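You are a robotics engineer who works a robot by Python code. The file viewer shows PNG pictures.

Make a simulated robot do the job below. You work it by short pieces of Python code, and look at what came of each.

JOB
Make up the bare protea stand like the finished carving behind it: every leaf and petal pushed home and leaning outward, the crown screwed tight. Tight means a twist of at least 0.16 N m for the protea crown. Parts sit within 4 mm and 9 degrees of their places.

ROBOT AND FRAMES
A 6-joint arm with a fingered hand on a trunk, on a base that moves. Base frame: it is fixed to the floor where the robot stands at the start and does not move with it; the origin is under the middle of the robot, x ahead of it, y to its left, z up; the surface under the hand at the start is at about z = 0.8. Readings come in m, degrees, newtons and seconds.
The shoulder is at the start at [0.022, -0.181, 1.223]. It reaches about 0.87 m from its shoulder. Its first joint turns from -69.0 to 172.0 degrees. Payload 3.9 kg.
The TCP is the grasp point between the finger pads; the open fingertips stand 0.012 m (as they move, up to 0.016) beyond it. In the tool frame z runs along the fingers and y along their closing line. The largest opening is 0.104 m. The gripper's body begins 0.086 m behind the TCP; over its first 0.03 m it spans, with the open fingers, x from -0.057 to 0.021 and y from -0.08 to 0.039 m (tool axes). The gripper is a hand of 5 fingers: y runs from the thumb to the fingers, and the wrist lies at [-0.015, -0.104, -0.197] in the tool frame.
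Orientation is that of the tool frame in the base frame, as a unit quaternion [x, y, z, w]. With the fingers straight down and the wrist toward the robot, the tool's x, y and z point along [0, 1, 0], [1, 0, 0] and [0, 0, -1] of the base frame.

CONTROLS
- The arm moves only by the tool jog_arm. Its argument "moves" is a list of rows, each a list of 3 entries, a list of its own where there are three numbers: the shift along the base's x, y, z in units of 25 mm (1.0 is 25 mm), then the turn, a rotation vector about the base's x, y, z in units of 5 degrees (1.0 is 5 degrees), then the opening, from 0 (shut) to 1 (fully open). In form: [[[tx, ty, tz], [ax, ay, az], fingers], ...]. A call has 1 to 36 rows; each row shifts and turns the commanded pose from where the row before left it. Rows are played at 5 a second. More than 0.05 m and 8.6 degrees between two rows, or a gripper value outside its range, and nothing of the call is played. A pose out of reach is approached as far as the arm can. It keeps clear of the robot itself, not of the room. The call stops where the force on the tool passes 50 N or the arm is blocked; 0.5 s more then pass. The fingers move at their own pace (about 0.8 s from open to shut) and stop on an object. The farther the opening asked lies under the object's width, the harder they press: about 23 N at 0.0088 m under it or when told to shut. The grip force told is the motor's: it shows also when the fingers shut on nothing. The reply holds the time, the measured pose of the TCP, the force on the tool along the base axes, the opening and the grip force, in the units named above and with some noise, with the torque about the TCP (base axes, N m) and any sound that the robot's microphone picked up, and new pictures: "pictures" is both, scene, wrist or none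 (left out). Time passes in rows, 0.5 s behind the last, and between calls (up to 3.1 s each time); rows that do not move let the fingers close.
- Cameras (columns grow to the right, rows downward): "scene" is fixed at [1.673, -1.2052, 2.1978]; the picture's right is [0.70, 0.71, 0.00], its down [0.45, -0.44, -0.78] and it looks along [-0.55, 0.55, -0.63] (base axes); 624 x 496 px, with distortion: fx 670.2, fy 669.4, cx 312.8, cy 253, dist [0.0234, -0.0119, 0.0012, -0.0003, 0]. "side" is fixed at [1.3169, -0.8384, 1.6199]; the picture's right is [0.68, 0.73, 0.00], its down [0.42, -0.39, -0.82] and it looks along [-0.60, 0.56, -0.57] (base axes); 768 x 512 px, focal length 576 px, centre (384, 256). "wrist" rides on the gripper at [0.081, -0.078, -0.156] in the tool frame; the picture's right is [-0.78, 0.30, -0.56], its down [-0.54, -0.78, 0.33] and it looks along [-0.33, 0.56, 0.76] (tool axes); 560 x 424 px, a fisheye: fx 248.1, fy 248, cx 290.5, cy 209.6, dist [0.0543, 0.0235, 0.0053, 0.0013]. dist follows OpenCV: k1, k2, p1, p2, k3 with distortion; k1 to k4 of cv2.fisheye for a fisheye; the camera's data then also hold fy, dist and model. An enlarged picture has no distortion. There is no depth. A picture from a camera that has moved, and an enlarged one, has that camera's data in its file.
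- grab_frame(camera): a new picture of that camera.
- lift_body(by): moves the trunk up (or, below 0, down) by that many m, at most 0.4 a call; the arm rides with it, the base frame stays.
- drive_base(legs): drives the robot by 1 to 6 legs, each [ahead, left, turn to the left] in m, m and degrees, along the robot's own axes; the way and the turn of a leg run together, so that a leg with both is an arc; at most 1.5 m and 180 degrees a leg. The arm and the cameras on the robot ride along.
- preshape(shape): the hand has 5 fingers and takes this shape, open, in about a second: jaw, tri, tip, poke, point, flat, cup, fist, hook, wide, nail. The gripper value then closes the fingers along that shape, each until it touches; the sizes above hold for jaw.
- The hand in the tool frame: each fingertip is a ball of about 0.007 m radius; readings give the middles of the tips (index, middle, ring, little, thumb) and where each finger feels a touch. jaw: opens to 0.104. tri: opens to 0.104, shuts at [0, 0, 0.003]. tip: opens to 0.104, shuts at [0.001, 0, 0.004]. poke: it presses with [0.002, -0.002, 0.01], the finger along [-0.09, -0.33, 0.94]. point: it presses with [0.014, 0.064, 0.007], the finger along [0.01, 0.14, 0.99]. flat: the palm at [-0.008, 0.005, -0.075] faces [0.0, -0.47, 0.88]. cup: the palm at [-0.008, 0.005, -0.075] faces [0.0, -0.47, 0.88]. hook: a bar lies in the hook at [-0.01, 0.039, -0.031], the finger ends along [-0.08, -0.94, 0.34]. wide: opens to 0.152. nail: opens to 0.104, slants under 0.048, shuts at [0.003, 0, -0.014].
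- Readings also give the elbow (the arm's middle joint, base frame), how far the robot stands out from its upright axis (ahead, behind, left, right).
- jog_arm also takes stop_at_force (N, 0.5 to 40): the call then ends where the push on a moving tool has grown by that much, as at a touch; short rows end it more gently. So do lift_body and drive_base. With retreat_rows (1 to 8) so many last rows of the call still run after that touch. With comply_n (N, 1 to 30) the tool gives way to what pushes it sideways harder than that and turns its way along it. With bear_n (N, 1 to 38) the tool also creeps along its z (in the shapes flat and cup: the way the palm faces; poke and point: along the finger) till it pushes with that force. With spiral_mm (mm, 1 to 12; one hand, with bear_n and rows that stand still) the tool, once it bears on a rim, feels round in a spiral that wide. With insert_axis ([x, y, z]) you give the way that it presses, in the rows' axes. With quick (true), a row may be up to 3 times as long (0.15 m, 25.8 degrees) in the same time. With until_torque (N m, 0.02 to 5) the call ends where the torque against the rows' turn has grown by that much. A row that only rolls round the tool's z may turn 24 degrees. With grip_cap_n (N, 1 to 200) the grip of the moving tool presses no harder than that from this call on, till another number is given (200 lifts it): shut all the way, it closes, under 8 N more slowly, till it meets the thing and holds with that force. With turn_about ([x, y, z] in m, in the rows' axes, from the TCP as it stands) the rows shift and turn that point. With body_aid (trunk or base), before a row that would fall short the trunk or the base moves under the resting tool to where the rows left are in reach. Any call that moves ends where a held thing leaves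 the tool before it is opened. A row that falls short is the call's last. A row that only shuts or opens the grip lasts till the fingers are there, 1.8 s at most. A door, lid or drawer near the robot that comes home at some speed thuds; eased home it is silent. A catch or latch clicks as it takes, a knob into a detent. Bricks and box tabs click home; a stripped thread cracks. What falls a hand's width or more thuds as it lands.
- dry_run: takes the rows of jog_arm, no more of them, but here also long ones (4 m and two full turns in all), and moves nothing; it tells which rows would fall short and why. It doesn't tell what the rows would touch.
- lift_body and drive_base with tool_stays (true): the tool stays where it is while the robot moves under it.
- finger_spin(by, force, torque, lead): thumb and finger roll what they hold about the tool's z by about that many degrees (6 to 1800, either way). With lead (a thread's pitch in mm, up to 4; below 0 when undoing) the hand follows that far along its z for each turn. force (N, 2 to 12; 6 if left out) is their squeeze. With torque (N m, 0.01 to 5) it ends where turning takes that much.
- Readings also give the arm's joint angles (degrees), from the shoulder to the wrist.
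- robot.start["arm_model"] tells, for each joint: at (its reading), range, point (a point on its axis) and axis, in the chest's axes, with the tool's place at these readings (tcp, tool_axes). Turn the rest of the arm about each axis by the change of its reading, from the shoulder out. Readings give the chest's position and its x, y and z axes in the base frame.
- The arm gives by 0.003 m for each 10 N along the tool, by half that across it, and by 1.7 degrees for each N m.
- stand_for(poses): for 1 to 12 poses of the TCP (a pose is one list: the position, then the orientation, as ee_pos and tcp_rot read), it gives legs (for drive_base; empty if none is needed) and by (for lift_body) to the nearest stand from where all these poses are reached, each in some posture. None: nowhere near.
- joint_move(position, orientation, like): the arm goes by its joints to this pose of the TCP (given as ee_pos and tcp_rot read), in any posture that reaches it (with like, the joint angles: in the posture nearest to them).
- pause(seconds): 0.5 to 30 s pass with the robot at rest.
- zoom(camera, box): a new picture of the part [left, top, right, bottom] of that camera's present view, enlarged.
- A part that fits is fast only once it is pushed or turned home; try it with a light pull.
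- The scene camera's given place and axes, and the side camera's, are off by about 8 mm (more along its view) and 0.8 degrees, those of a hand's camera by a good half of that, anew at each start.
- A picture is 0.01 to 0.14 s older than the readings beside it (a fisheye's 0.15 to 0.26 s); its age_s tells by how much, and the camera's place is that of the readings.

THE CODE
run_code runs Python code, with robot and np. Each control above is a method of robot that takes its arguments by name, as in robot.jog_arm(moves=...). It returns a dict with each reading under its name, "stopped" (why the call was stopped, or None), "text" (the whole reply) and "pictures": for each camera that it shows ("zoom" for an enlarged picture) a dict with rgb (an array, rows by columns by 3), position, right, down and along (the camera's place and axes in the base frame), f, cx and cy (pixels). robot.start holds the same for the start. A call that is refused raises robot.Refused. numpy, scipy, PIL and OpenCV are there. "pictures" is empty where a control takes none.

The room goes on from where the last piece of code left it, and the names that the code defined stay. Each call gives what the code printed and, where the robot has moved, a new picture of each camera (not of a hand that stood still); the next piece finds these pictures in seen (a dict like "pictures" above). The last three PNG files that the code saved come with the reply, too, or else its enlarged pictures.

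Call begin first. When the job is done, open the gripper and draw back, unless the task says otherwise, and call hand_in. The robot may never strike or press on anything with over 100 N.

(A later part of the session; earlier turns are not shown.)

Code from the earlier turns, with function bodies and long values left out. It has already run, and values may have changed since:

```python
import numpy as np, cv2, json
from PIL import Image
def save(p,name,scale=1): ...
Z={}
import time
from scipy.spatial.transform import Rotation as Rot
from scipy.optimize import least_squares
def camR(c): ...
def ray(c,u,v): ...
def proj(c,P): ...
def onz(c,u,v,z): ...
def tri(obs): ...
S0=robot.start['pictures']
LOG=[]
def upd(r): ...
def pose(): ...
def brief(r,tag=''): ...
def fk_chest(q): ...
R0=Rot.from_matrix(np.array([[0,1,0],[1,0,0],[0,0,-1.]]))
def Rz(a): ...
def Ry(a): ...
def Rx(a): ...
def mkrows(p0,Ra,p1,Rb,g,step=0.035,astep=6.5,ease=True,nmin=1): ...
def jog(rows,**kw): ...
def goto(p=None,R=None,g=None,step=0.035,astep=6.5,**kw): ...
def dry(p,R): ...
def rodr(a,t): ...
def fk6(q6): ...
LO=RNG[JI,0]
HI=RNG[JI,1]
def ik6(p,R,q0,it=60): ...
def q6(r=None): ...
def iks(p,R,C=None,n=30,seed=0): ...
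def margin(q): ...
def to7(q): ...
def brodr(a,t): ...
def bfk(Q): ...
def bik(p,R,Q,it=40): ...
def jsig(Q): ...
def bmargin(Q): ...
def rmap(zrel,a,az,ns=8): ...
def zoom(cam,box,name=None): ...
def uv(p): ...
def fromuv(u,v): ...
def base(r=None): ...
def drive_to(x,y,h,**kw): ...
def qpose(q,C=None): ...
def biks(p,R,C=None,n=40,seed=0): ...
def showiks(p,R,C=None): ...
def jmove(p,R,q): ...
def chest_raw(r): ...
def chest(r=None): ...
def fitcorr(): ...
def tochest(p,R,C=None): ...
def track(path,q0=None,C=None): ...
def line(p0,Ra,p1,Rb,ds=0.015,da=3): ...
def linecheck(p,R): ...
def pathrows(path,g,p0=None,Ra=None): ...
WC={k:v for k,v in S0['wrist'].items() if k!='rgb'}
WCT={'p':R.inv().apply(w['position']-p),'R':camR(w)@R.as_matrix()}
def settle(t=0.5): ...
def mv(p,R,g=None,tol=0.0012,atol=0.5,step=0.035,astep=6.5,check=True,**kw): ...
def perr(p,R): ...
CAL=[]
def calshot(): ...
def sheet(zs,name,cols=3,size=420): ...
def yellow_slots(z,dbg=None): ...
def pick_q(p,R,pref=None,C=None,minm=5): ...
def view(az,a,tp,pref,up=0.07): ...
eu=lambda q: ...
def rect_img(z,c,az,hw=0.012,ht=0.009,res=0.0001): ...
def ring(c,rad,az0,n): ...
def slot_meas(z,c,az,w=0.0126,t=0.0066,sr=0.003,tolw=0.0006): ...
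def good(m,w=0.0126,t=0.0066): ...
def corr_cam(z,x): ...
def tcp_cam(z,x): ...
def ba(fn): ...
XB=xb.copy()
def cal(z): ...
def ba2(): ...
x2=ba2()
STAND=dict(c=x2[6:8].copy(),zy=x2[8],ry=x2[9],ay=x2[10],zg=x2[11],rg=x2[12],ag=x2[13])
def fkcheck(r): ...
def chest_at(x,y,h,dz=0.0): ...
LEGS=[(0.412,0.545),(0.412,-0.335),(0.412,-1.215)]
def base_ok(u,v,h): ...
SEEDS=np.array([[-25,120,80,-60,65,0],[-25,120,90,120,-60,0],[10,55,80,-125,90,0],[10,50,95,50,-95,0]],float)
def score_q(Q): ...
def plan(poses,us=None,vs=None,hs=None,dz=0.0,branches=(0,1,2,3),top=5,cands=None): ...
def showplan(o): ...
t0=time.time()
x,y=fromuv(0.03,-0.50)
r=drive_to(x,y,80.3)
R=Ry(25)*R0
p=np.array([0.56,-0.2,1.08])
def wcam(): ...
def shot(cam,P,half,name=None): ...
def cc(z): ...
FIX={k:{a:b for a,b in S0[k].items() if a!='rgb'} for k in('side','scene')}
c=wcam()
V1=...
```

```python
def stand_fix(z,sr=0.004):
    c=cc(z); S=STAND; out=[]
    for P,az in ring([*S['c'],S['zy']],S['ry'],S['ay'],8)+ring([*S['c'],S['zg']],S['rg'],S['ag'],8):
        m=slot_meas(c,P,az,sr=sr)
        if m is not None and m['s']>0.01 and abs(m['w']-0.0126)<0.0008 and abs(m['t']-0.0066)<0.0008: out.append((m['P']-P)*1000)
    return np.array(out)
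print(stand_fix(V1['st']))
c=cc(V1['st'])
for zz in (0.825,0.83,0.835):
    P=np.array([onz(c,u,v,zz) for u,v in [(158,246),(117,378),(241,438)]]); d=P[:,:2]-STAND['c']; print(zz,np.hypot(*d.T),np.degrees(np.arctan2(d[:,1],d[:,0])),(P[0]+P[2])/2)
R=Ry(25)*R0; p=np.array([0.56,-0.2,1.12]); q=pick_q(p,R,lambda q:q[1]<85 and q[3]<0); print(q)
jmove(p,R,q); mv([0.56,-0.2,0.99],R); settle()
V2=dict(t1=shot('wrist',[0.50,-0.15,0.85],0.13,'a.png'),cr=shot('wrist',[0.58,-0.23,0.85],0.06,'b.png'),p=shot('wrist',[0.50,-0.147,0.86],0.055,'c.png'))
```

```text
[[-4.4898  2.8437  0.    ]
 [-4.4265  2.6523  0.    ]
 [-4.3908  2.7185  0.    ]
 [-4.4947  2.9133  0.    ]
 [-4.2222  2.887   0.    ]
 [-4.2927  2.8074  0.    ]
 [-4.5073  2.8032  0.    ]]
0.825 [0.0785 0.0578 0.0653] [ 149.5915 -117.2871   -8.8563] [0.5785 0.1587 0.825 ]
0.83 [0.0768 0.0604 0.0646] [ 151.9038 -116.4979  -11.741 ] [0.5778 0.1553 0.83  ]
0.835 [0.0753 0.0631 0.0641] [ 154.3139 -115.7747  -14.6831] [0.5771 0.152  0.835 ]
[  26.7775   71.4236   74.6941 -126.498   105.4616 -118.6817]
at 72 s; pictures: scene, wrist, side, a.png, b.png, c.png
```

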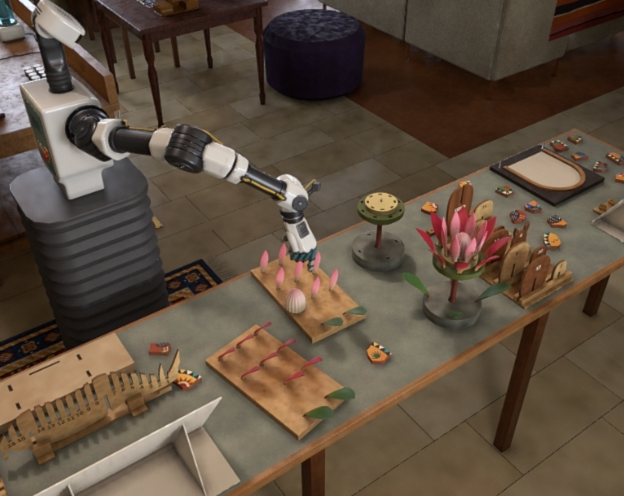

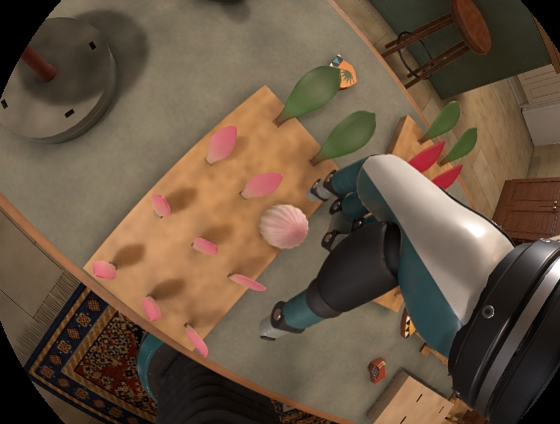

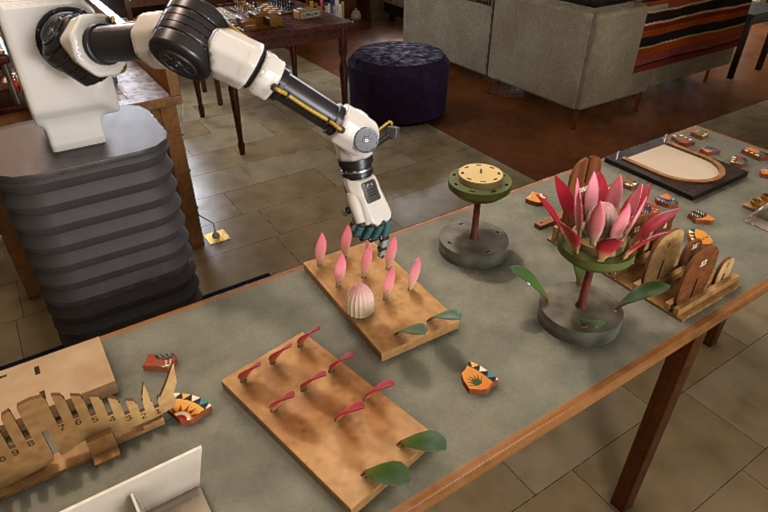

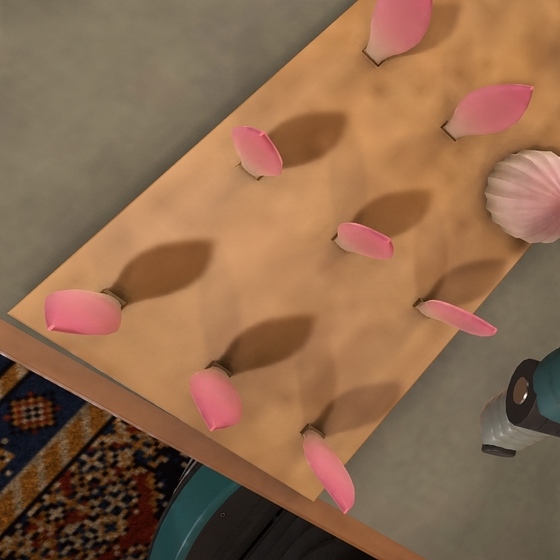

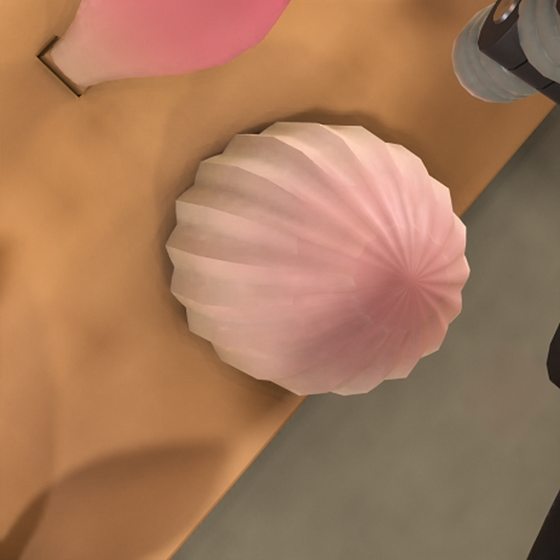

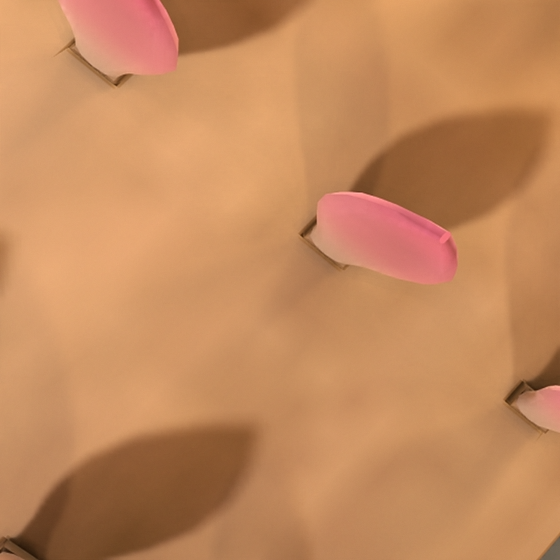

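```python
V2['l']=shot('wrist',[0.73,-0.19,0.85],0.10)
V2['stb']=shot('wrist',[0.58,0.144,0.83],0.10)
V2['t2']=shot('wrist',[0.85,-0.44,0.85],0.13)
def lookR(cp,target,roll):
    # tool orientation whose camera looks at target
    d=np.asarray(target)-cp; d=d/np.linalg.norm(d)
    Rb=Rz(roll)*Ry(30)*R0; a=Rb.apply(WCT['R'][2]); ax=np.cross(a,d); 
    return Rot.from_rotvec(ax/np.linalg.norm(ax)*np.arccos(a@d))*Rb
for cp,tg in (([0.56,-0.40,1.08],[0.55,-0.15,0.86]),([0.60,-0.38,1.08],[0.66,-0.17,0.86]),([0.6,-0.33,1.12],[0.6,-0.15,0.86])):
  for roll in (0,30,60,90,120,150,180):
    cp=np.array(cp); R=lookR(cp,tg,roll); p=cp-R.apply([0.081,-0.077,-0.155])
    s=[q for q in biks(p,R) if margin(q)>6]; print(cp,roll,p,[np.round(q).astype(int).tolist() for q in s],linecheck(p,R) is not None)
sheet([V2['l'],V2['stb'],V2['t2']],'a.png',3,560)
```

```text
[ 0.56 -0.4   1.08] 0 [ 0.5258 -0.2725  0.9419] [[-56, 84, 68, -133, -47, -53]] False
[ 0.56 -0.4   1.08] 30 [ 0.5418 -0.2805  0.932 ] [[-38, 65, 63, 3, 51, 113]] False
[ 0.56 -0.4   1.08] 60 [ 0.5609 -0.2812  0.9303] [[-22, 65, 48, -24, 64, 101]] False
[ 0.56 -0.4   1.08] 90 [ 0.5768 -0.2758  0.9358] [[-18, 68, 48, -38, 67, 84], [-23, 82, 63, 152, -57, -85]] False
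[ 0.56 -0.4   1.08] 120 [ 0.5864 -0.2668  0.9456] [[-29, 78, 59, -34, 57, 65], [-46, 87, 63, -12, 51, 54]] False
[ 0.56 -0.4   1.08] 150 [ 0.5888 -0.2566  0.9571] [] False
[ 0.56 -0.4   1.08] 180 [ 0.5844 -0.247   0.9681] [] False
[ 0.6  -0.38  1.08] 0 [ 0.6111 -0.2659  0.9271] [[-39, 79, 59, -157, -35, -47], [-45, 69, 74, 39, 29, 107]] False
[ 0.6  -0.38  1.08] 30 [ 0.6275 -0.2756  0.9223] [[-21, 62, 44, -18, 50, 118]] False
[ 0.6  -0.38  1.08] 60 [ 0.6454 -0.278   0.9249] [[-2, 63, 29, -45, 65, 101], [-10, 74, 51, 138, -55, -61]] False
[ 0.6  -0.38  1.08] 90 [ 0.6599 -0.2739  0.9328] [[4, 65, 30, -62, 68, 85], [-5, 75, 57, 121, -57, -72]] False
[ 0.6  -0.38  1.08] 120 [ 0.6684 -0.2653  0.9433] [[0, 69, 41, -70, 64, 73], [-10, 79, 68, 110, -53, -82]] False
[ 0.6  -0.38  1.08] 150 [ 0.67   -0.2544  0.9542] [[-9, 75, 54, -75, 55, 64], [-40, 102, 77, 131, -30, -102], [-27, 90, 80, 108, -39, -90], [-50, 96, 62, -22, 35, 46]] False
[ 0.6  -0.38  1.08] 180 [ 0.6649 -0.2431  0.9636] [] False
[ 0.6  -0.33  1.12] 0 [ 0.5715 -0.2391  0.9544] [] False
[ 0.6  -0.33  1.12] 30 [ 0.5867 -0.2492  0.9473] [[-20, 67, 49, -31, 54, 142], [-24, 81, 62, 156, -46, -25]] False
[ 0.6  -0.33  1.12] 60 [ 0.6053 -0.2511  0.946 ] [[12, 62, 26, -66, 78, 119], [3, 70, 53, 119, -68, -39]] False
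[ 0.6  -0.33  1.12] 90 [ 0.6216 -0.2452  0.9501] [[32, 61, 15, -92, 86, 92], [20, 64, 49, 95, -82, -60]] False
[ 0.6  -0.33  1.12] 120 [ 0.6318 -0.2342  0.9577] [[31, 61, 26, -102, 87, 77], [23, 62, 56, 83, -87, -77]] False
[ 0.6  -0.33  1.12] 150 [ 0.6345 -0.2211  0.9668] [[23, 63, 42, -105, 85, 64], [17, 62, 69, 76, -86, -91]] False
[ 0.6  -0.33  1.12] 180 [ 0.6297 -0.2085  0.9755] [[13, 67, 59, -105, 78, 53], [7, 66, 84, 71, -80, -103], [-50, 119, 79, 142, -33, -121], [-53, 109, 64, -30, 41, 38]] False
at 72 s; pictures: a.png
```

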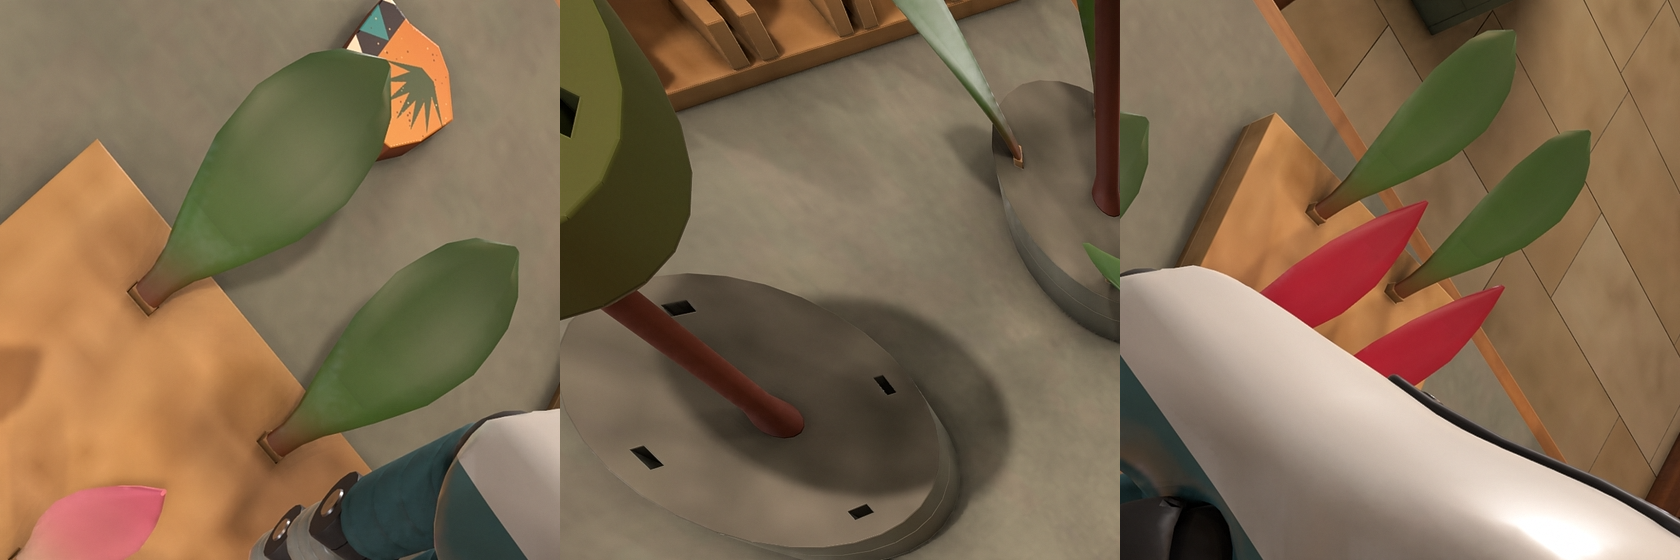

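```python
p0,Ra=pose(); mv(p0+[0,0,0.1],Ra)
cp=np.array([0.60,-0.38,1.12]); R=lookR(cp,[0.66,-0.17,0.88],110); p=cp-R.apply([0.081,-0.077,-0.155])
q=pick_q(p+[0,0,0.08],R,lambda q:q[1]<88 and q[3]<0); print(p,q)
jmove(p+[0,0,0.08],R,q); print(linecheck(p,R)); mv(p,R); settle()
V3=dict(t1=shot('wrist',[0.50,-0.15,0.85],0.13,'a.png'),cr=shot('wrist',[0.58,-0.23,0.85],0.06,'b.png'),l=shot('wrist',[0.73,-0.19,0.85],0.10,'c.png'))
```

```text
[ 0.6645 -0.2746  0.9742] None
Traceback (most recent call last):
  File "code29", line 4, in <module>
    jmove(p+[0,0,0.08],R,q); print(linecheck(p,R)); mv(p,R); settle()
    ~~~~~^^^^^^^^^^^^^^^^^^
  File "code13", line 15, in jmove
    r=upd(robot.joint_move(position=[float(x) for x in p],orientation=[float(x) for x in R.as_quat()],like=to7(q)))
                                                                                                           ~~~^^^
  File "code7", line 1, in to7
    def to7(q): return [float(q[0]),float(q[1]),0.0,float(q[2]),float(q[3]),float(q[4]),float(q[5])]
                              ~^^^
TypeError: 'NoneType' object is not subscriptable
at 73 s; pictures: scene, wrist, side
```

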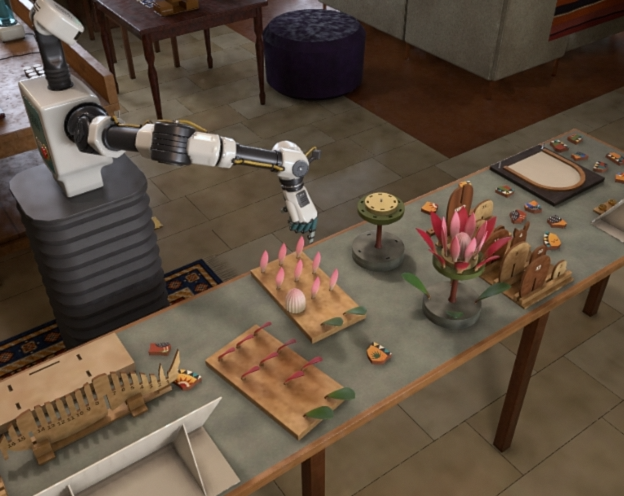

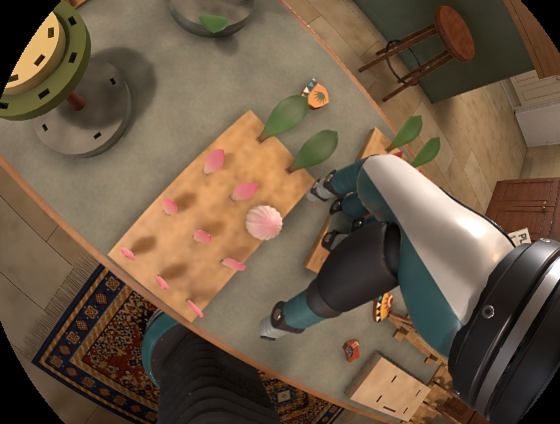

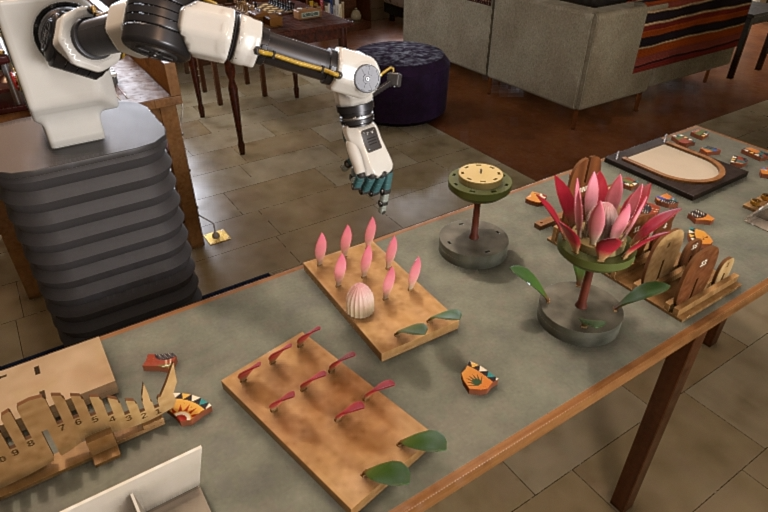

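```python
HS=np.array([[-0.015,-0.104,-0.197,0.065],[-0.015,-0.06,-0.14,0.045],[-0.015,-0.01,-0.095,0.05],[-0.015,0.03,-0.07,0.045],[0.081,-0.08,-0.17,0.032],[-0.028,0.02,-0.03,0.028],[0,0.058,0.003,0.012],[0,-0.058,0.003,0.012],[0,0,0.003,0.012],[0,-0.055,-0.04,0.018]])
OBS={'stand':('c',[0.58,0.144],0.085,1.045),'model':('c',[0.915,0.10],0.16,1.13),'rack':('b',[0.58,0.26],[1.12,0.55],1.02),
     't1':('b',[0.35,-0.30],[0.83,-0.02],0.925),'t2':('b',[0.55,-0.58],[1.02,-0.35],0.92),'dino':('b',[0.2,-1.6],[1.1,-0.6],1.0),'table':('b',[0.15,-1.6],[1.3,1.6],0.83)}
def sdist(P,o):
    if o[0]=='c': dxy=np.hypot(P[...,0]-o[1][0],P[...,1]-o[1][1])-o[2]
    else:
        d=np.maximum(np.array(o[1])-P[...,:2],P[...,:2]-np.array(o[2])); dxy=np.linalg.norm(np.maximum(d,0),axis=-1)+np.minimum(d.max(-1),0)
    dz=P[...,2]-o[3]
    return np.hypot(np.maximum(dxy,0),np.maximum(dz,0))+np.minimum(np.maximum(dxy,dz),0)
HELD={'s':np.zeros((0,4))}
def spheres(Q,C=None,hand=True):
    Cp,Cr=C or chest(); p,R,P,A=bfk(np.atleast_2d(Q))
    H=np.r_[HS,HELD['s']] if hand else HS[:2]
    S=p[:,None]+np.einsum('nij,kj->nki',R,H[:,:3]); rad=list(H[:,3])
    el=P[:,2]; sh=P[:,1]; w=P[:,4]
    ex=[sh+(el-sh)*t for t in(0.5,0.75,1)]+[el+(w-el)*t for t in(0.25,0.5,0.75,1)]
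    rad+=[0.05,0.06,0.08,0.06,0.045,0.045,0.06]
    S=np.concatenate([S,np.stack(ex,1)],1)
    return Cp+S@Cr.T,np.array(rad)
def clearance(Q,C=None,skip=(),hand=True):
    S,rad=spheres(Q,C,hand)
    return min((float((sdist(S,o)-rad).min()),k) for k,o in OBS.items() if k not in skip)
def jinterp(qa,qb,d=2.0):
    n=max(1,int(np.ceil(np.abs(qb-qa).max()/d))); return qa+(qb-qa)*np.linspace(0,1,n+1)[:,None]
def jgo(q,minc=0.02,skip=()):
    c=clearance(jinterp(q6(),q),skip=skip)
    if c[0]<minc: raise RuntimeError('clearance %s'%(c,))
    p,R=qpose(q); return jmove(p,R,q)
cp=np.array([0.58,-0.37,1.14])
for roll in (100,120,140,160):
    R=lookR(cp,[0.63,-0.17,0.86],roll); p=cp-R.apply([0.081,-0.077,-0.155])
    for q in showiks(p,R): print('   ',clearance(jinterp(q6(),q)))
```

```text
[ 0.633 -0.282  0.979] [([-12, 76, 47, -57, 66, 94], 45, 0.021), ([-41, 102, 63, 159, -48, -83], 5, 0.004), ([-32, 96, 67, 144, -50, -75], 20, 0.004), ([-48, 93, 55, -15, 52, 80], 18, 0.02)]
    (0.03442963942213019, 't1')
    (0.0308668828763763, 't1')
    (0.032954484587647284, 't1')
    (0.03442963942212997, 't1')
[ 0.639 -0.275  0.985] [([-9, 77, 51, -68, 67, 85], 48, 0.023), ([-43, 94, 56, -29, 52, 74], 23, 0.021)]
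    (0.033602680536498855, 't1')
    (0.033602680536498855, 't1')
[ 0.641 -0.267  0.991] [([-11, 81, 57, -72, 64, 77], 51, 0.018), ([-34, 92, 60, -47, 52, 71], 32, 0.017)]
    (0.031848492442465695, 't1')
    (0.031848492442465695, 't1')
[ 0.64  -0.258  0.997] []
at 73 s; pictures: none, as the robot has not moved
```

```python
r=jgo(np.array([-7,75,51,-70,68,85.])); settle(); print(q6(),pose()[0])
V3=dict(t1=shot('wrist',[0.50,-0.15,0.85],0.13,'a.png'),cr=shot('wrist',[0.58,-0.23,0.85],0.06,'b.png'),l=shot('wrist',[0.73,-0.19,0.85],0.10,'c.png'))
```

```text
[ -7.2  74.8  51.3 -69.8  67.7  85. ] [ 0.626  -0.2716  0.971 ]
at 79 s; pictures: scene, wrist, side, a.png, b.png, c.png
```

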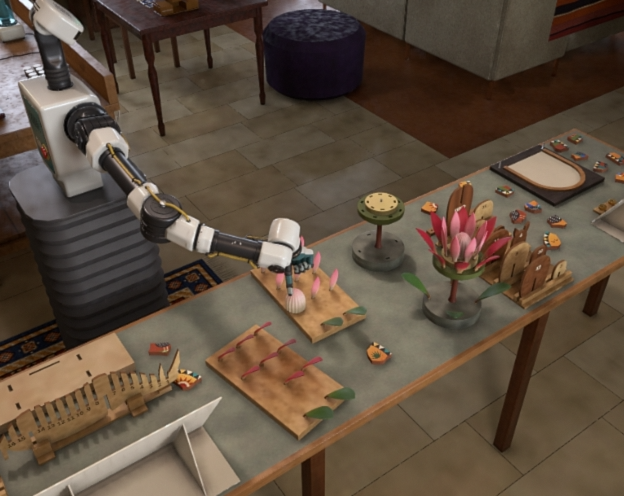

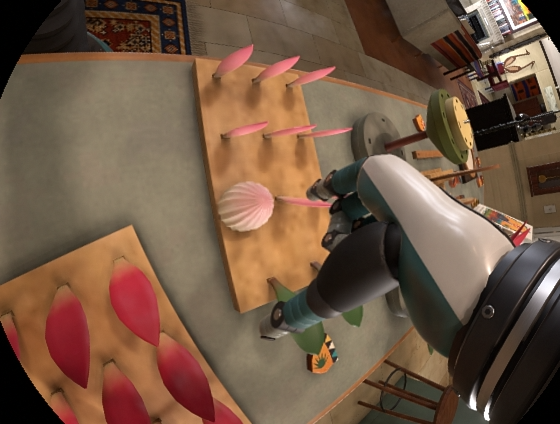

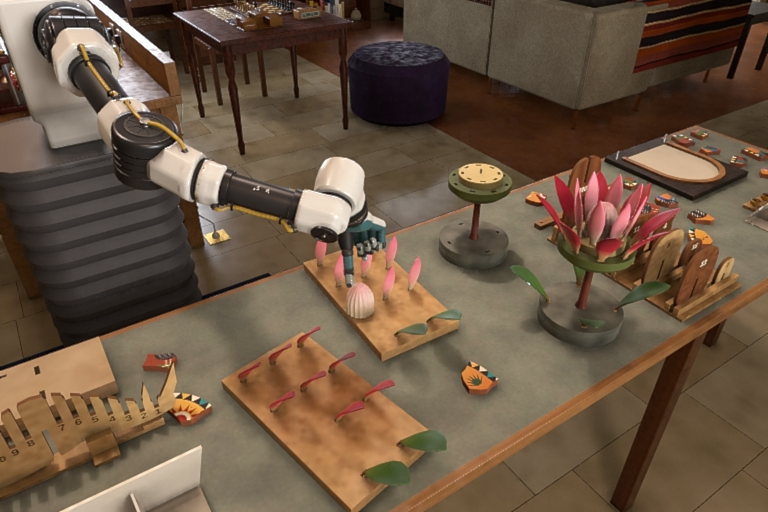

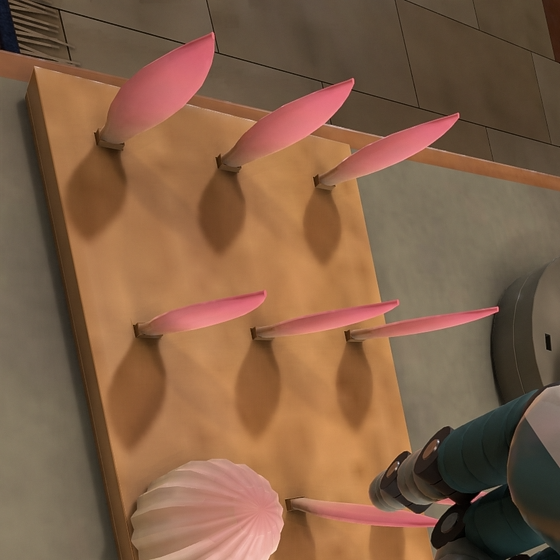

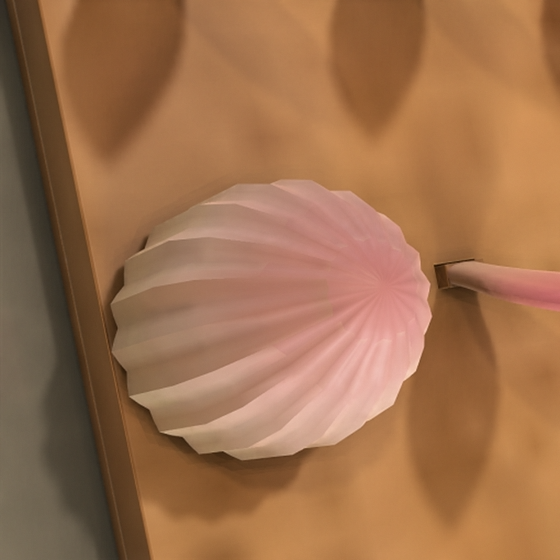

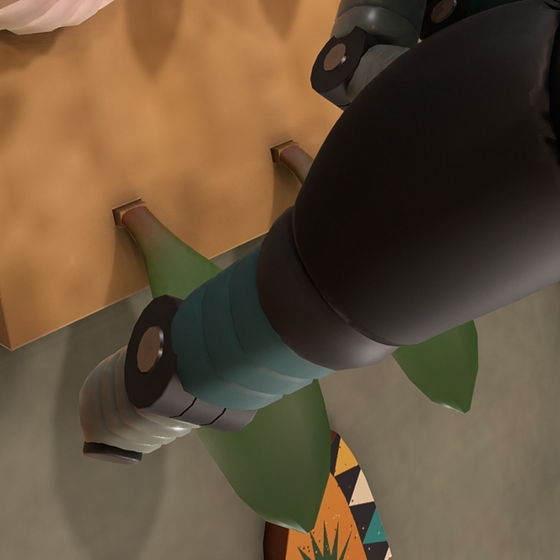

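```python
V3['t2']=shot('wrist',[0.68,-0.44,0.85],0.13,'a.png')
V3['st']=shot('wrist',[0.58,0.144,0.93],0.13,'b.png')
V3['p']=shot('wrist',[0.495,-0.18,0.86],0.07,'c.png')
V3['full']=dict(seen['wrist'],cam='wrist',tcp=pose())
A,B,C_=cc(V1['t1']),cc(V2['t1']),cc(V3['t1'])
tips={'p0':[(A,152,207),(B,345,514),(C_,213,33)],'p1':[(A,249,153),(B,212,430),(C_,353,79)],'p2':[(A,341,102),(B,48,330),(C_,459,114)],
      'p3':[(A,257,337),(B,497,331),(C_,266,292)],'p4':[(A,348,273),(B,391,241),(C_,399,301)],'p5':[(A,424,219),(B,264,133),(C_,498,308)]}
for k,o in tips.items():
    P,e=tri(o); print(k,P,np.round(np.array(e)*1000,1))
print('corner',tri([(A,84,189),(B,316,500),(C_,35,67)]),tri([(A,313,65),(B,7,315),(C_,350,144)]))
print('crown',tri([(A,327,416),(cc(V2['cr']),412,287),(cc(V3['cr']),380,293)]))
```

```text
p0 [ 0.4177 -0.2043  0.9304] [2.7 1.6 2. ]
p1 [ 0.4302 -0.1399  0.9307] [1.3 0.8 1.9]
p2 [ 0.4429 -0.0737  0.9314] [2.7 0.6 2.4]
p3 [ 0.5134 -0.2225  0.9318] [1.7 0.9 2.2]
p4 [ 0.5255 -0.1564  0.9322] [2.8 1.5 2.6]
p5 [ 0.5373 -0.0918  0.9321] [1.6 1.2 2.4]
corner (array([ 0.3604, -0.2236,  0.8252]), [0.0025070960304407657, 0.001733337897807959, 0.0017821937626598388]) (array([ 0.3945, -0.0364,  0.8268]), [0.002123066008283005, 0.0006424448548715678, 0.001821607447540959])
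crown (array([ 0.5873, -0.2361,  0.8968]), [0.0019020791194947586, 0.0012417107385622474, 0.0009795896270133808])
at 79 s; pictures: a.png, b.png, c.png
```

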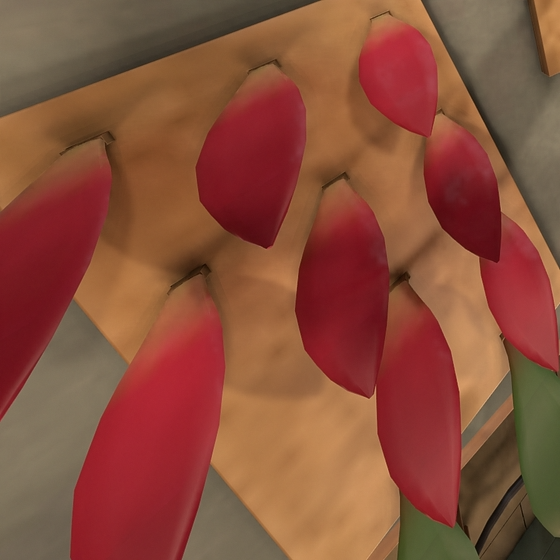

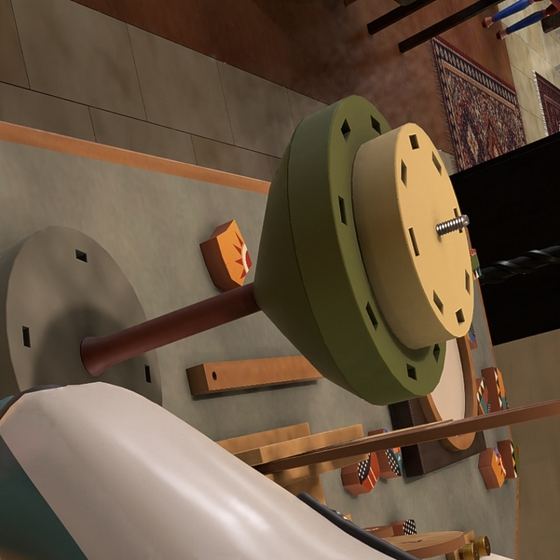

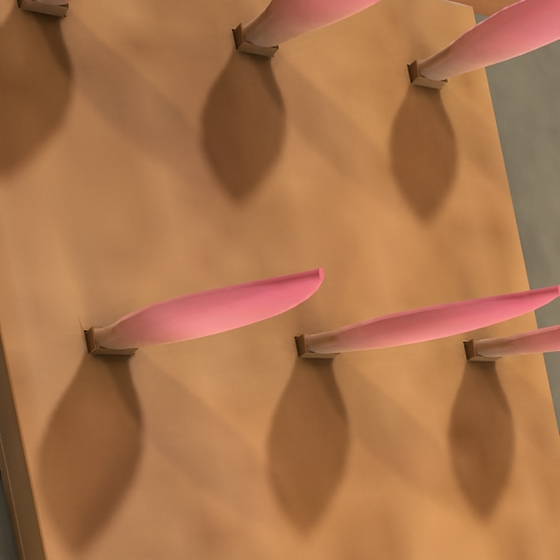

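```python
for k in ('stand','tray1','tray2','model','leaf','red'): Z[k]['cam']='side'
PTS={
 'p0':[(V1['t1'],152,207),(V2['t1'],345,514),(V3['t1'],213,33),(Z['tray1'],182,87)],
 'p1':[(V1['t1'],249,153),(V2['t1'],212,430),(V3['t1'],353,79),(Z['tray1'],265,62)],
 'p2':[(V1['t1'],341,102),(V2['t1'],48,330),(V3['t1'],459,114),(Z['tray1'],345,38)],
 'p3':[(V1['t1'],257,337),(V2['t1'],497,331),(V3['t1'],266,292),(Z['tray1'],247,153)],
 'p4':[(V2['t1'],391,241),(V3['t1'],399,301),(Z['tray1'],332,125),(V2['p'],446,237)],
 'p5':[(V2['t1'],264,133),(V3['t1'],498,308),(Z['tray1'],415,97)],
 'p6':[(V1['t1'],430,383),(V2['t1'],533,86),(Z['tray1'],408,195),(V2['l'],166,490)],
 'c0':[(V1['t1'],84,189),(V2['t1'],316,500),(V3['t1'],35,67),(Z['tray1'],122,185)],
 'c1':[(V1['t1'],313,65),(V2['t1'],7,315),(V3['t1'],350,144),(Z['tray1'],343,117)],
 'c2':[(V1['t1'],554,397),(V2['l'],98,139),(Z['leaf'],607,201)],
 'c3':[(V1['t1'],393,547),(V3['l'],13,350),(Z['leaf'],13,458),(V1['t2'],519,76)],
 'cr':[(V1['t1'],327,416),(V2['cr'],412,287),(V3['cr'],380,293),(Z['tray1'],306,251)],
 'd0':[(V1['t2'],139,271),(Z['red'],57,336)],
 'd1':[(V1['t2'],327,56),(Z['red'],474,86),(V1['t1'],159,521)],
 'd2':[(V2['t2'],155,113),],
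 'r0':[(V1['t2'],259,379),(Z['red'],261,242)],
 'r1':[(V1['t2'],331,282),(V3['t2'],269,247),(Z['red'],418,149)],
 'r2':[(V1['t2'],397,195),(V3['t2'],430,136),(Z['red'],567,62)],
 'r4':[(V1['t2'],438,330),(V3['t2'],371,397),(Z['red'],595,293)],
 'r5':[(V1['t2'],494,246),(V3['t2'],498,262),(Z['red'],745,199)],
 'r6':[(V1['t2'],530,374),(V3['t2'],452,526),(V2['t2'],383,287)],
 'screw':[(V1['st'],386,220),(V3['st'],467,220),(Z['stand'],388,76)],
}
del PTS['d2']
RINGOBS=[]   # (view, slot index, u, v): 0-7 yellow, 8-15 green, 16-19 base
for z in CAL:
    for k,m in enumerate(z['ym']+z['gm']):
        if good(m): RINGOBS.append((z,k,*m['px']))
def slots_all(S):
    return ring([*S['c'],S['zy']],S['ry'],S['ay'],8)+ring([*S['c'],S['zg']],S['rg'],S['ag'],8)+ring([*S['c'],S['zb']],S['rb'],S['ab'],4)
STAND.update(zb=0.836,rb=0.066,ab=-20.5)
def assign(z,pix,off=np.zeros(3),ks=range(20)):
    P=np.array([p for p,a in slots_all(STAND)]); pp=proj(cc(z),P+off); ks=list(ks); o=[]
    for u,v in pix:
        d=np.hypot(*(pp[ks]-[u,v]).T); o.append((z,ks[d.argmin()],u,v)); print(ks[d.argmin()],round(d.min()),end='; ')
    print(); return o
RINGOBS+=assign(V1['st'],[(365.5,146),(414,179),(438,240),(424,294),(379.5,315),(328.5,284),(301.5,220),(318,161)],ks=range(8))
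RINGOBS+=assign(V1['st'],[(303,123),(249,181),(257,280),(321,356),(397,361)],ks=range(8,16))
RINGOBS+=assign(V1['st'],[(158,246),(117,378),(241,438)],ks=range(16,20))
RINGOBS+=assign(V2['stb'],[(119,308),(87,457.5),(324.5,384.5),(301,511.5)],ks=range(16,20))
RINGOBS+=assign(V3['st'],[(414,142),(404,172),(413.5,241),(438,299),(460,316),(468,283),(436,160)],ks=range(8))
RINGOBS+=assign(V3['st'],[(376,123),(345.5,131),(342,210),(372,315),(411,372)],ks=range(8,16))
RINGOBS+=assign(V3['st'],[(82,256),(26,337),(148.5,374)],ks=range(16,20))
off=np.array([-0.008,0.008,-0.005])
RINGOBS+=assign(Z['stand'],[(379,59.5),(431,69.5),(458,91.5),(445,115),(395,124),(342,113),(316,90.5),(331,68)],off,range(8))
RINGOBS+=assign(Z['stand'],[(283,97),(289,134.5),(353.5,163),(438,164.5),(489,136.5)],off,range(8,16))
RINGOBS+=assign(Z['stand'],[(310,291),(454,323),(414,400),(263,364)],off,range(16,20))
```

```text
3 10; 2 10; 1 10; 0 12; 7 11; 6 12; 5 11; 4 11; 
11 10; 12 11; 13 12; 14 10; 15 10; 
18 15; 19 10; 16 8; 
17 30; 18 30; 16 13; 19 12; 
4 18; 4 15; 6 20; 7 22; 1 18; 1 16; 3 20; 
11 19; 12 17; 13 19; 14 19; 15 17; 
18 22; 19 18; 17 19; 
3 14; 2 13; 1 12; 0 12; 7 11; 6 12; 5 13; 4 12; 
12 13; 13 11; 14 11; 15 11; 8 12; 
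18 16; 17 19; 16 14; 19 12;
at 79 s; pictures: none, as the robot has not moved
```

```python
RINGOBS=[o for o in RINGOBS if o[0] is not V3['st']]
VIEWS=[]
def vid(z):
    key=z['cam'] if z['cam']!='wrist' else tuple(np.round(z['tcp'][0],5))
    if key not in VIEWS: VIEWS.append(key)
    return VIEWS.index(key)
def gba(prior_pos=0.0005,prior_rot=0.0012,odo=True):
    names=list(PTS); P0=np.array([tri([(cc(z),u,v) for z,u,v in PTS[n]])[0] for n in names])
    zs={}
    for o in RINGOBS: zs.setdefault(id(o[0]),[o[0],[]])[1].append((o[1],o[2],o[3]))
    for i,n in enumerate(names):
        for z,u,v in PTS[n]: zs.setdefault(id(z),[z,[]])[1].append((20+i,u,v))
    for z,_ in zs.values(): vid(z)
    nv=len(VIEWS); S=STAND
    x0=np.r_[XB[:6],np.zeros(6),np.zeros(6),S['c'],S['zy'],S['ry'],S['ay'],S['zg'],S['rg'],S['ag'],S['zb'],S['rb'],S['ab'],P0.ravel(),np.zeros(nv*6)]
    def unpack(x): return dict(c=x[18:20],zy=x[20],ry=x[21],ay=x[22],zg=x[23],rg=x[24],ag=x[25],zb=x[26],rb=x[27],ab=x[28])
    def cam(z,x):
        if z['cam']=='side': return corr_cam(z,x[6:12])
        d=x[-nv*6:].reshape(nv,6)[vid(z)]; p,R=z['tcp']; p=p+d[3:]; R=Rot.from_rotvec(d[:3])*R
        if not any(z is c for c in CAL):
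            b=np.array([-0.05,-0.496,0]); Q=Rot.from_rotvec(x[12:15]); p=b+Q.apply(p-b)+x[15:18]; R=Q*R
        return tcp_cam(dict(z,tcp=(p,R)),x[:6])
    def res(x,per=False):
        P=np.r_[np.array([p for p,a in slots_all(unpack(x))]),x[29:29+3*len(names)].reshape(-1,3)]; o=[]
        for z,ob in zs.values():
            ob=np.array(ob); e=proj(cam(z,x),P[ob[:,0].astype(int)])-ob[:,1:]
            o.append(e/(0.4 if any(z is c for c in CAL) else 1.0))
        if per: return o
        d=x[-nv*6:].reshape(nv,6)
        return np.r_[np.concatenate(o).ravel(),(d[:,:3]/prior_rot).ravel(),(d[:,3:]/prior_pos).ravel(),x[:3]/0.01,x[3:6]/0.005,x[6:9]/0.014,x[9:12]/0.01,x[12:14]/0.0005,x[14]/0.005,x[15:17]/0.005,x[17]/0.0005]
    s=least_squares(res,x0,x_scale='jac',loss='soft_l1',max_nfev=25); x=s.x
    print('wrist',np.degrees(x[:3]),x[3:6]*1000,'side',np.degrees(x[6:9]),x[9:12]*1000,'odo',np.degrees(x[12:15]),x[15:18]*1000)
    print(unpack(x)); print('rms',[round(float(e.std()),2) for e in res(x,True)])
    d=x[-nv*6:].reshape(nv,6); print('pose dev',np.degrees(d[:,:3]).std(0),d[:,3:].std(0)*1000)
    return x,unpack(x),dict(zip(names,x[29:29+3*len(names)].reshape(-1,3))),cam
t0=time.time(); xg,Sg,Pg,camg=gba(); print(time.time()-t0)
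for k,v in Pg.items(): print(k,v)
print(proj(camg(V3['st'],xg),np.array([p for p,a in slots_all(Sg)])).round(0).tolist())
```

```text
wrist [-0.1898 -0.2638  0.3949] [-5.0241  4.2791 -2.9939] side [0.0583 0.1544 0.5677] [-0.7516  0.7618 -2.5572] odo [-0.0124  0.0565 -0.1065] [ 1.0789  0.6552 -0.2455]
{'c': array([0.5799, 0.1439]), 'zy': np.float64(1.021350299486521), 'ry': np.float64(0.042239800275336276), 'ay': np.float64(1.7484991760713275), 'zg': np.float64(1.0042653178700003), 'rg': np.float64(0.06336697159474126), 'ag': np.float64(24.236171760404257), 'zb': np.float64(0.8444329660242792), 'rb': np.float64(0.06792478853905563), 'ab': np.float64(-20.947325051093205)}
rms [0.19, 0.22, 0.23, 0.59, 0.59, 0.52, 0.31, 0.24, 0.2, 0.27, 0.51, 0.62, 0.56, 0.34, 0.77, 1.07, 0.78, 0.47, 1.37, 0.13, 0.45, 0.99, 1.02, 0.34, 1.64, 3.23, 0.11, 0.25, 0.09, 0.24]
pose dev [0.0379 0.0169 0.0509] [0.5121 0.736  0.2998]
39.19168782234192
p0 [ 0.4218 -0.2037  0.931 ]
p1 [ 0.4343 -0.1392  0.931 ]
p2 [ 0.4467 -0.0737  0.931 ]
p3 [ 0.5164 -0.2221  0.9319]
p4 [ 0.5285 -0.1567  0.9315]
p5 [ 0.541  -0.0924  0.9319]
p6 [ 0.6226 -0.1744  0.9314]
c0 [ 0.3643 -0.2225  0.8261]
c1 [ 0.3987 -0.0355  0.8261]
c2 [ 0.752  -0.103   0.8265]
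c3 [ 0.717  -0.2892  0.8263]
cr [ 0.5895 -0.2363  0.898 ]
d0 [ 0.5695 -0.5562  0.8255]
d1 [ 0.5617 -0.3666  0.826 ]
r0 [ 0.6675 -0.52    0.9213]
r1 [ 0.6644 -0.4557  0.9201]
r2 [ 0.6623 -0.3904  0.9193]
r4 [ 0.7581 -0.4519  0.9201]
r5 [ 0.7564 -0.3871  0.9184]
r6 [ 0.856  -0.4514  0.9162]
screw [0.5795 0.1434 1.0322]
[[460.0, 318.0], [467.0, 283.0], [458.0, 221.0], [436.0, 164.0], [414.0, 142.0], [404.0, 174.0], [414.0, 243.0], [438.0, 304.0], [436.0, 353.0], [435.0, 277.0], [412.0, 187.0], [375.0, 125.0], [345.0, 130.0], [342.0, 212.0], [371.0, 318.0], [411.0, 374.0], [102.0, 460.0], [147.0, 374.0], [81.0, 256.0], [26.0, 337.0]]
at 79 s; pictures: none, as the robot has not moved
```

```python
XB[:6]=xg[:6]; STAND.update(Sg)
c=corr_cam(S0['side'],xg[6:12]); FIX['side'].update({k:c[k] for k in('position','right','down','along')})
p0,Ra=pose(); print(linecheck(p0+[0,0,0.05],Ra))
q=np.array([20,66,70,-120,95,-115.]); print(clearance(jinterp(q6(),q)),qpose(q)[0])
r=jgo(q); r=upd(robot.preshape(shape='tri')); print(r['text'])
zc=shot('side',[0.5895,-0.2363,0.86],0.06); c=cc(zc)
im=np.asarray(zc['rgb']).copy()
CRP=np.array([[0,0.028],[0.015,0.0295],[0.03,0.0285],[0.04,0.026],[0.05,0.022],[0.06,0.0155],[0.068,0.007]])
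for h,rr in CRP:
    px=proj(c,[p for p,a in ring([0.5895,-0.2363,0.826+h],rr,0,60)])
    cv2.polylines(im,[np.round(px*16).astype(np.int32)],True,(0,0,255),1,cv2.LINE_AA,4)
Image.fromarray(np.concatenate([zc['rgb'][:,150:620],im[:,150:620]],1)).resize((1410,768),Image.LANCZOS).save('a.png')
```

```text
None
(0.013388368168589137, 't1') [ 0.5319 -0.1745  1.0357]
Traceback (most recent call last):
  File "code35", line 5, in <module>
    r=jgo(q); r=upd(robot.preshape(shape='tri')); print(r['text'])
  File "code30", line 27, in jgo
    if c[0]<minc: raise RuntimeError('clearance %s'%(c,))
                  ^^^^^^^^^^^^^^^^^^^^^^^^^^^^^^^^^^^^^^^
RuntimeError: clearance (0.013388368168589137, 't1')
at 79 s; pictures: none, as the robot has not moved
```

```python
OBS['t1']=('b',[0.35,-0.30],[0.83,-0.02],0.935)
def route(qa,qb,minc=0.025,skip=(),C=None,n=300):
    c0=min(clearance(qa,C,skip)[0],clearance(qb,C,skip)[0]); need=min(minc,c0-0.002)
    if clearance(jinterp(qa,qb,3),C,skip)[0]>=need: return [qb]
    rng=np.random.default_rng(1); best=None
    for i in range(n):
        t=rng.random(); v=np.clip(qa+(qb-qa)*t+rng.normal(size=6)*np.array([15,15,15,20,15,10])*rng.random()*1.6,LO+6,HI-6)
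        L=np.abs(v-qa).max()+np.abs(qb-v).max()+0.3*np.linalg.norm(v-qa-(qb-qa)*t)
        if best and L>best[0]: continue
        if jsig(v[None])[0]<0.025: continue
        if min(clearance(jinterp(qa,v,3),C,skip)[0],clearance(jinterp(v,qb,3),C,skip)[0])>=need and clearance(v,C,skip)[0]>minc+0.02: best=(L,v)
    return None if best is None else [best[1],qb]
def jgo(q,minc=0.03,skip=()):
    rt=route(q6(),np.asarray(q,float),minc,skip)
    if rt is None: raise RuntimeError('no route')
    for v in rt:
        r=jmove(*qpose(v),v)
        if r['stopped']: raise RuntimeError('joint move stopped: %s'%r['stopped'])
        if np.abs(q6()-v).max()>8: print('posture differs',q6(),v)
    return r
print(clearance(q6()),route(q6(),q))
r=jgo(q); r=upd(robot.preshape(shape='tri')); print(r['text'])
zc=shot('side',[0.5895,-0.2363,0.86],0.06); c=cc(zc)
im=np.asarray(zc['rgb']).copy()
CRP=np.array([[0,0.028],[0.015,0.0295],[0.03,0.0285],[0.04,0.026],[0.05,0.022],[0.06,0.0155],[0.068,0.007]])
for h,rr in CRP:
    px=proj(c,[p for p,a in ring([0.5895,-0.2363,0.826+h],rr,0,60)])
    cv2.polylines(im,[np.round(px*16).astype(np.int32)],True,(0,0,255),1,cv2.LINE_AA,4)
Image.fromarray(np.concatenate([zc['rgb'][:,150:620],im[:,150:620]],1)).resize((1410,768),Image.LANCZOS).save('a.png')
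```

```text
(0.00995306974682465, 't1') [array([  21.2001,   68.6865,   66.49  , -114.28  ,   93.1359,  -90.338 ]), array([  20.,   66.,   70., -120.,   95., -115.])]
time_s: 85.2
ee_pos: [0.5308, -0.1753, 1.0367]
tcp_rot: [0.685, 0.666, -0.171, -0.239]
ft_force: [0.5, 0.3, 0.2]
torque: [0.0, -0.01, -0.02]
finger_gap: 0.0996
grasp_force: 0.0
shape: tri
fingertips: [[0.0091, 0.0591, 0.0025], [-0.0088, 0.0551, 0.0039], [-0.0249, -0.0074, -0.0545], [-0.0359, -0.0082, -0.0615], [-0.0001, -0.0594, 0.002]]
joint angles: [19.7, 66.3, 0.0, 70.3, -119.7, 95.0, -114.8]
elbow: [0.4392, -0.4907, 1.2114]
trunk travel left (down, up): [-0.429, 0.028]
robot x, y, heading: [-0.0499, -0.4961, 80.5]
stands out: [0.44, 0.318, 0.286, 0.653]
chest position: [-0.0514, -0.525, 1.3331]
chest axes: [[0.1646, 0.9864, -0.0029], [-0.9863, 0.1646, 0.0044], [0.0048, 0.0022, 1.0]]
at 85 s; pictures: scene, wrist, side, a.png
```

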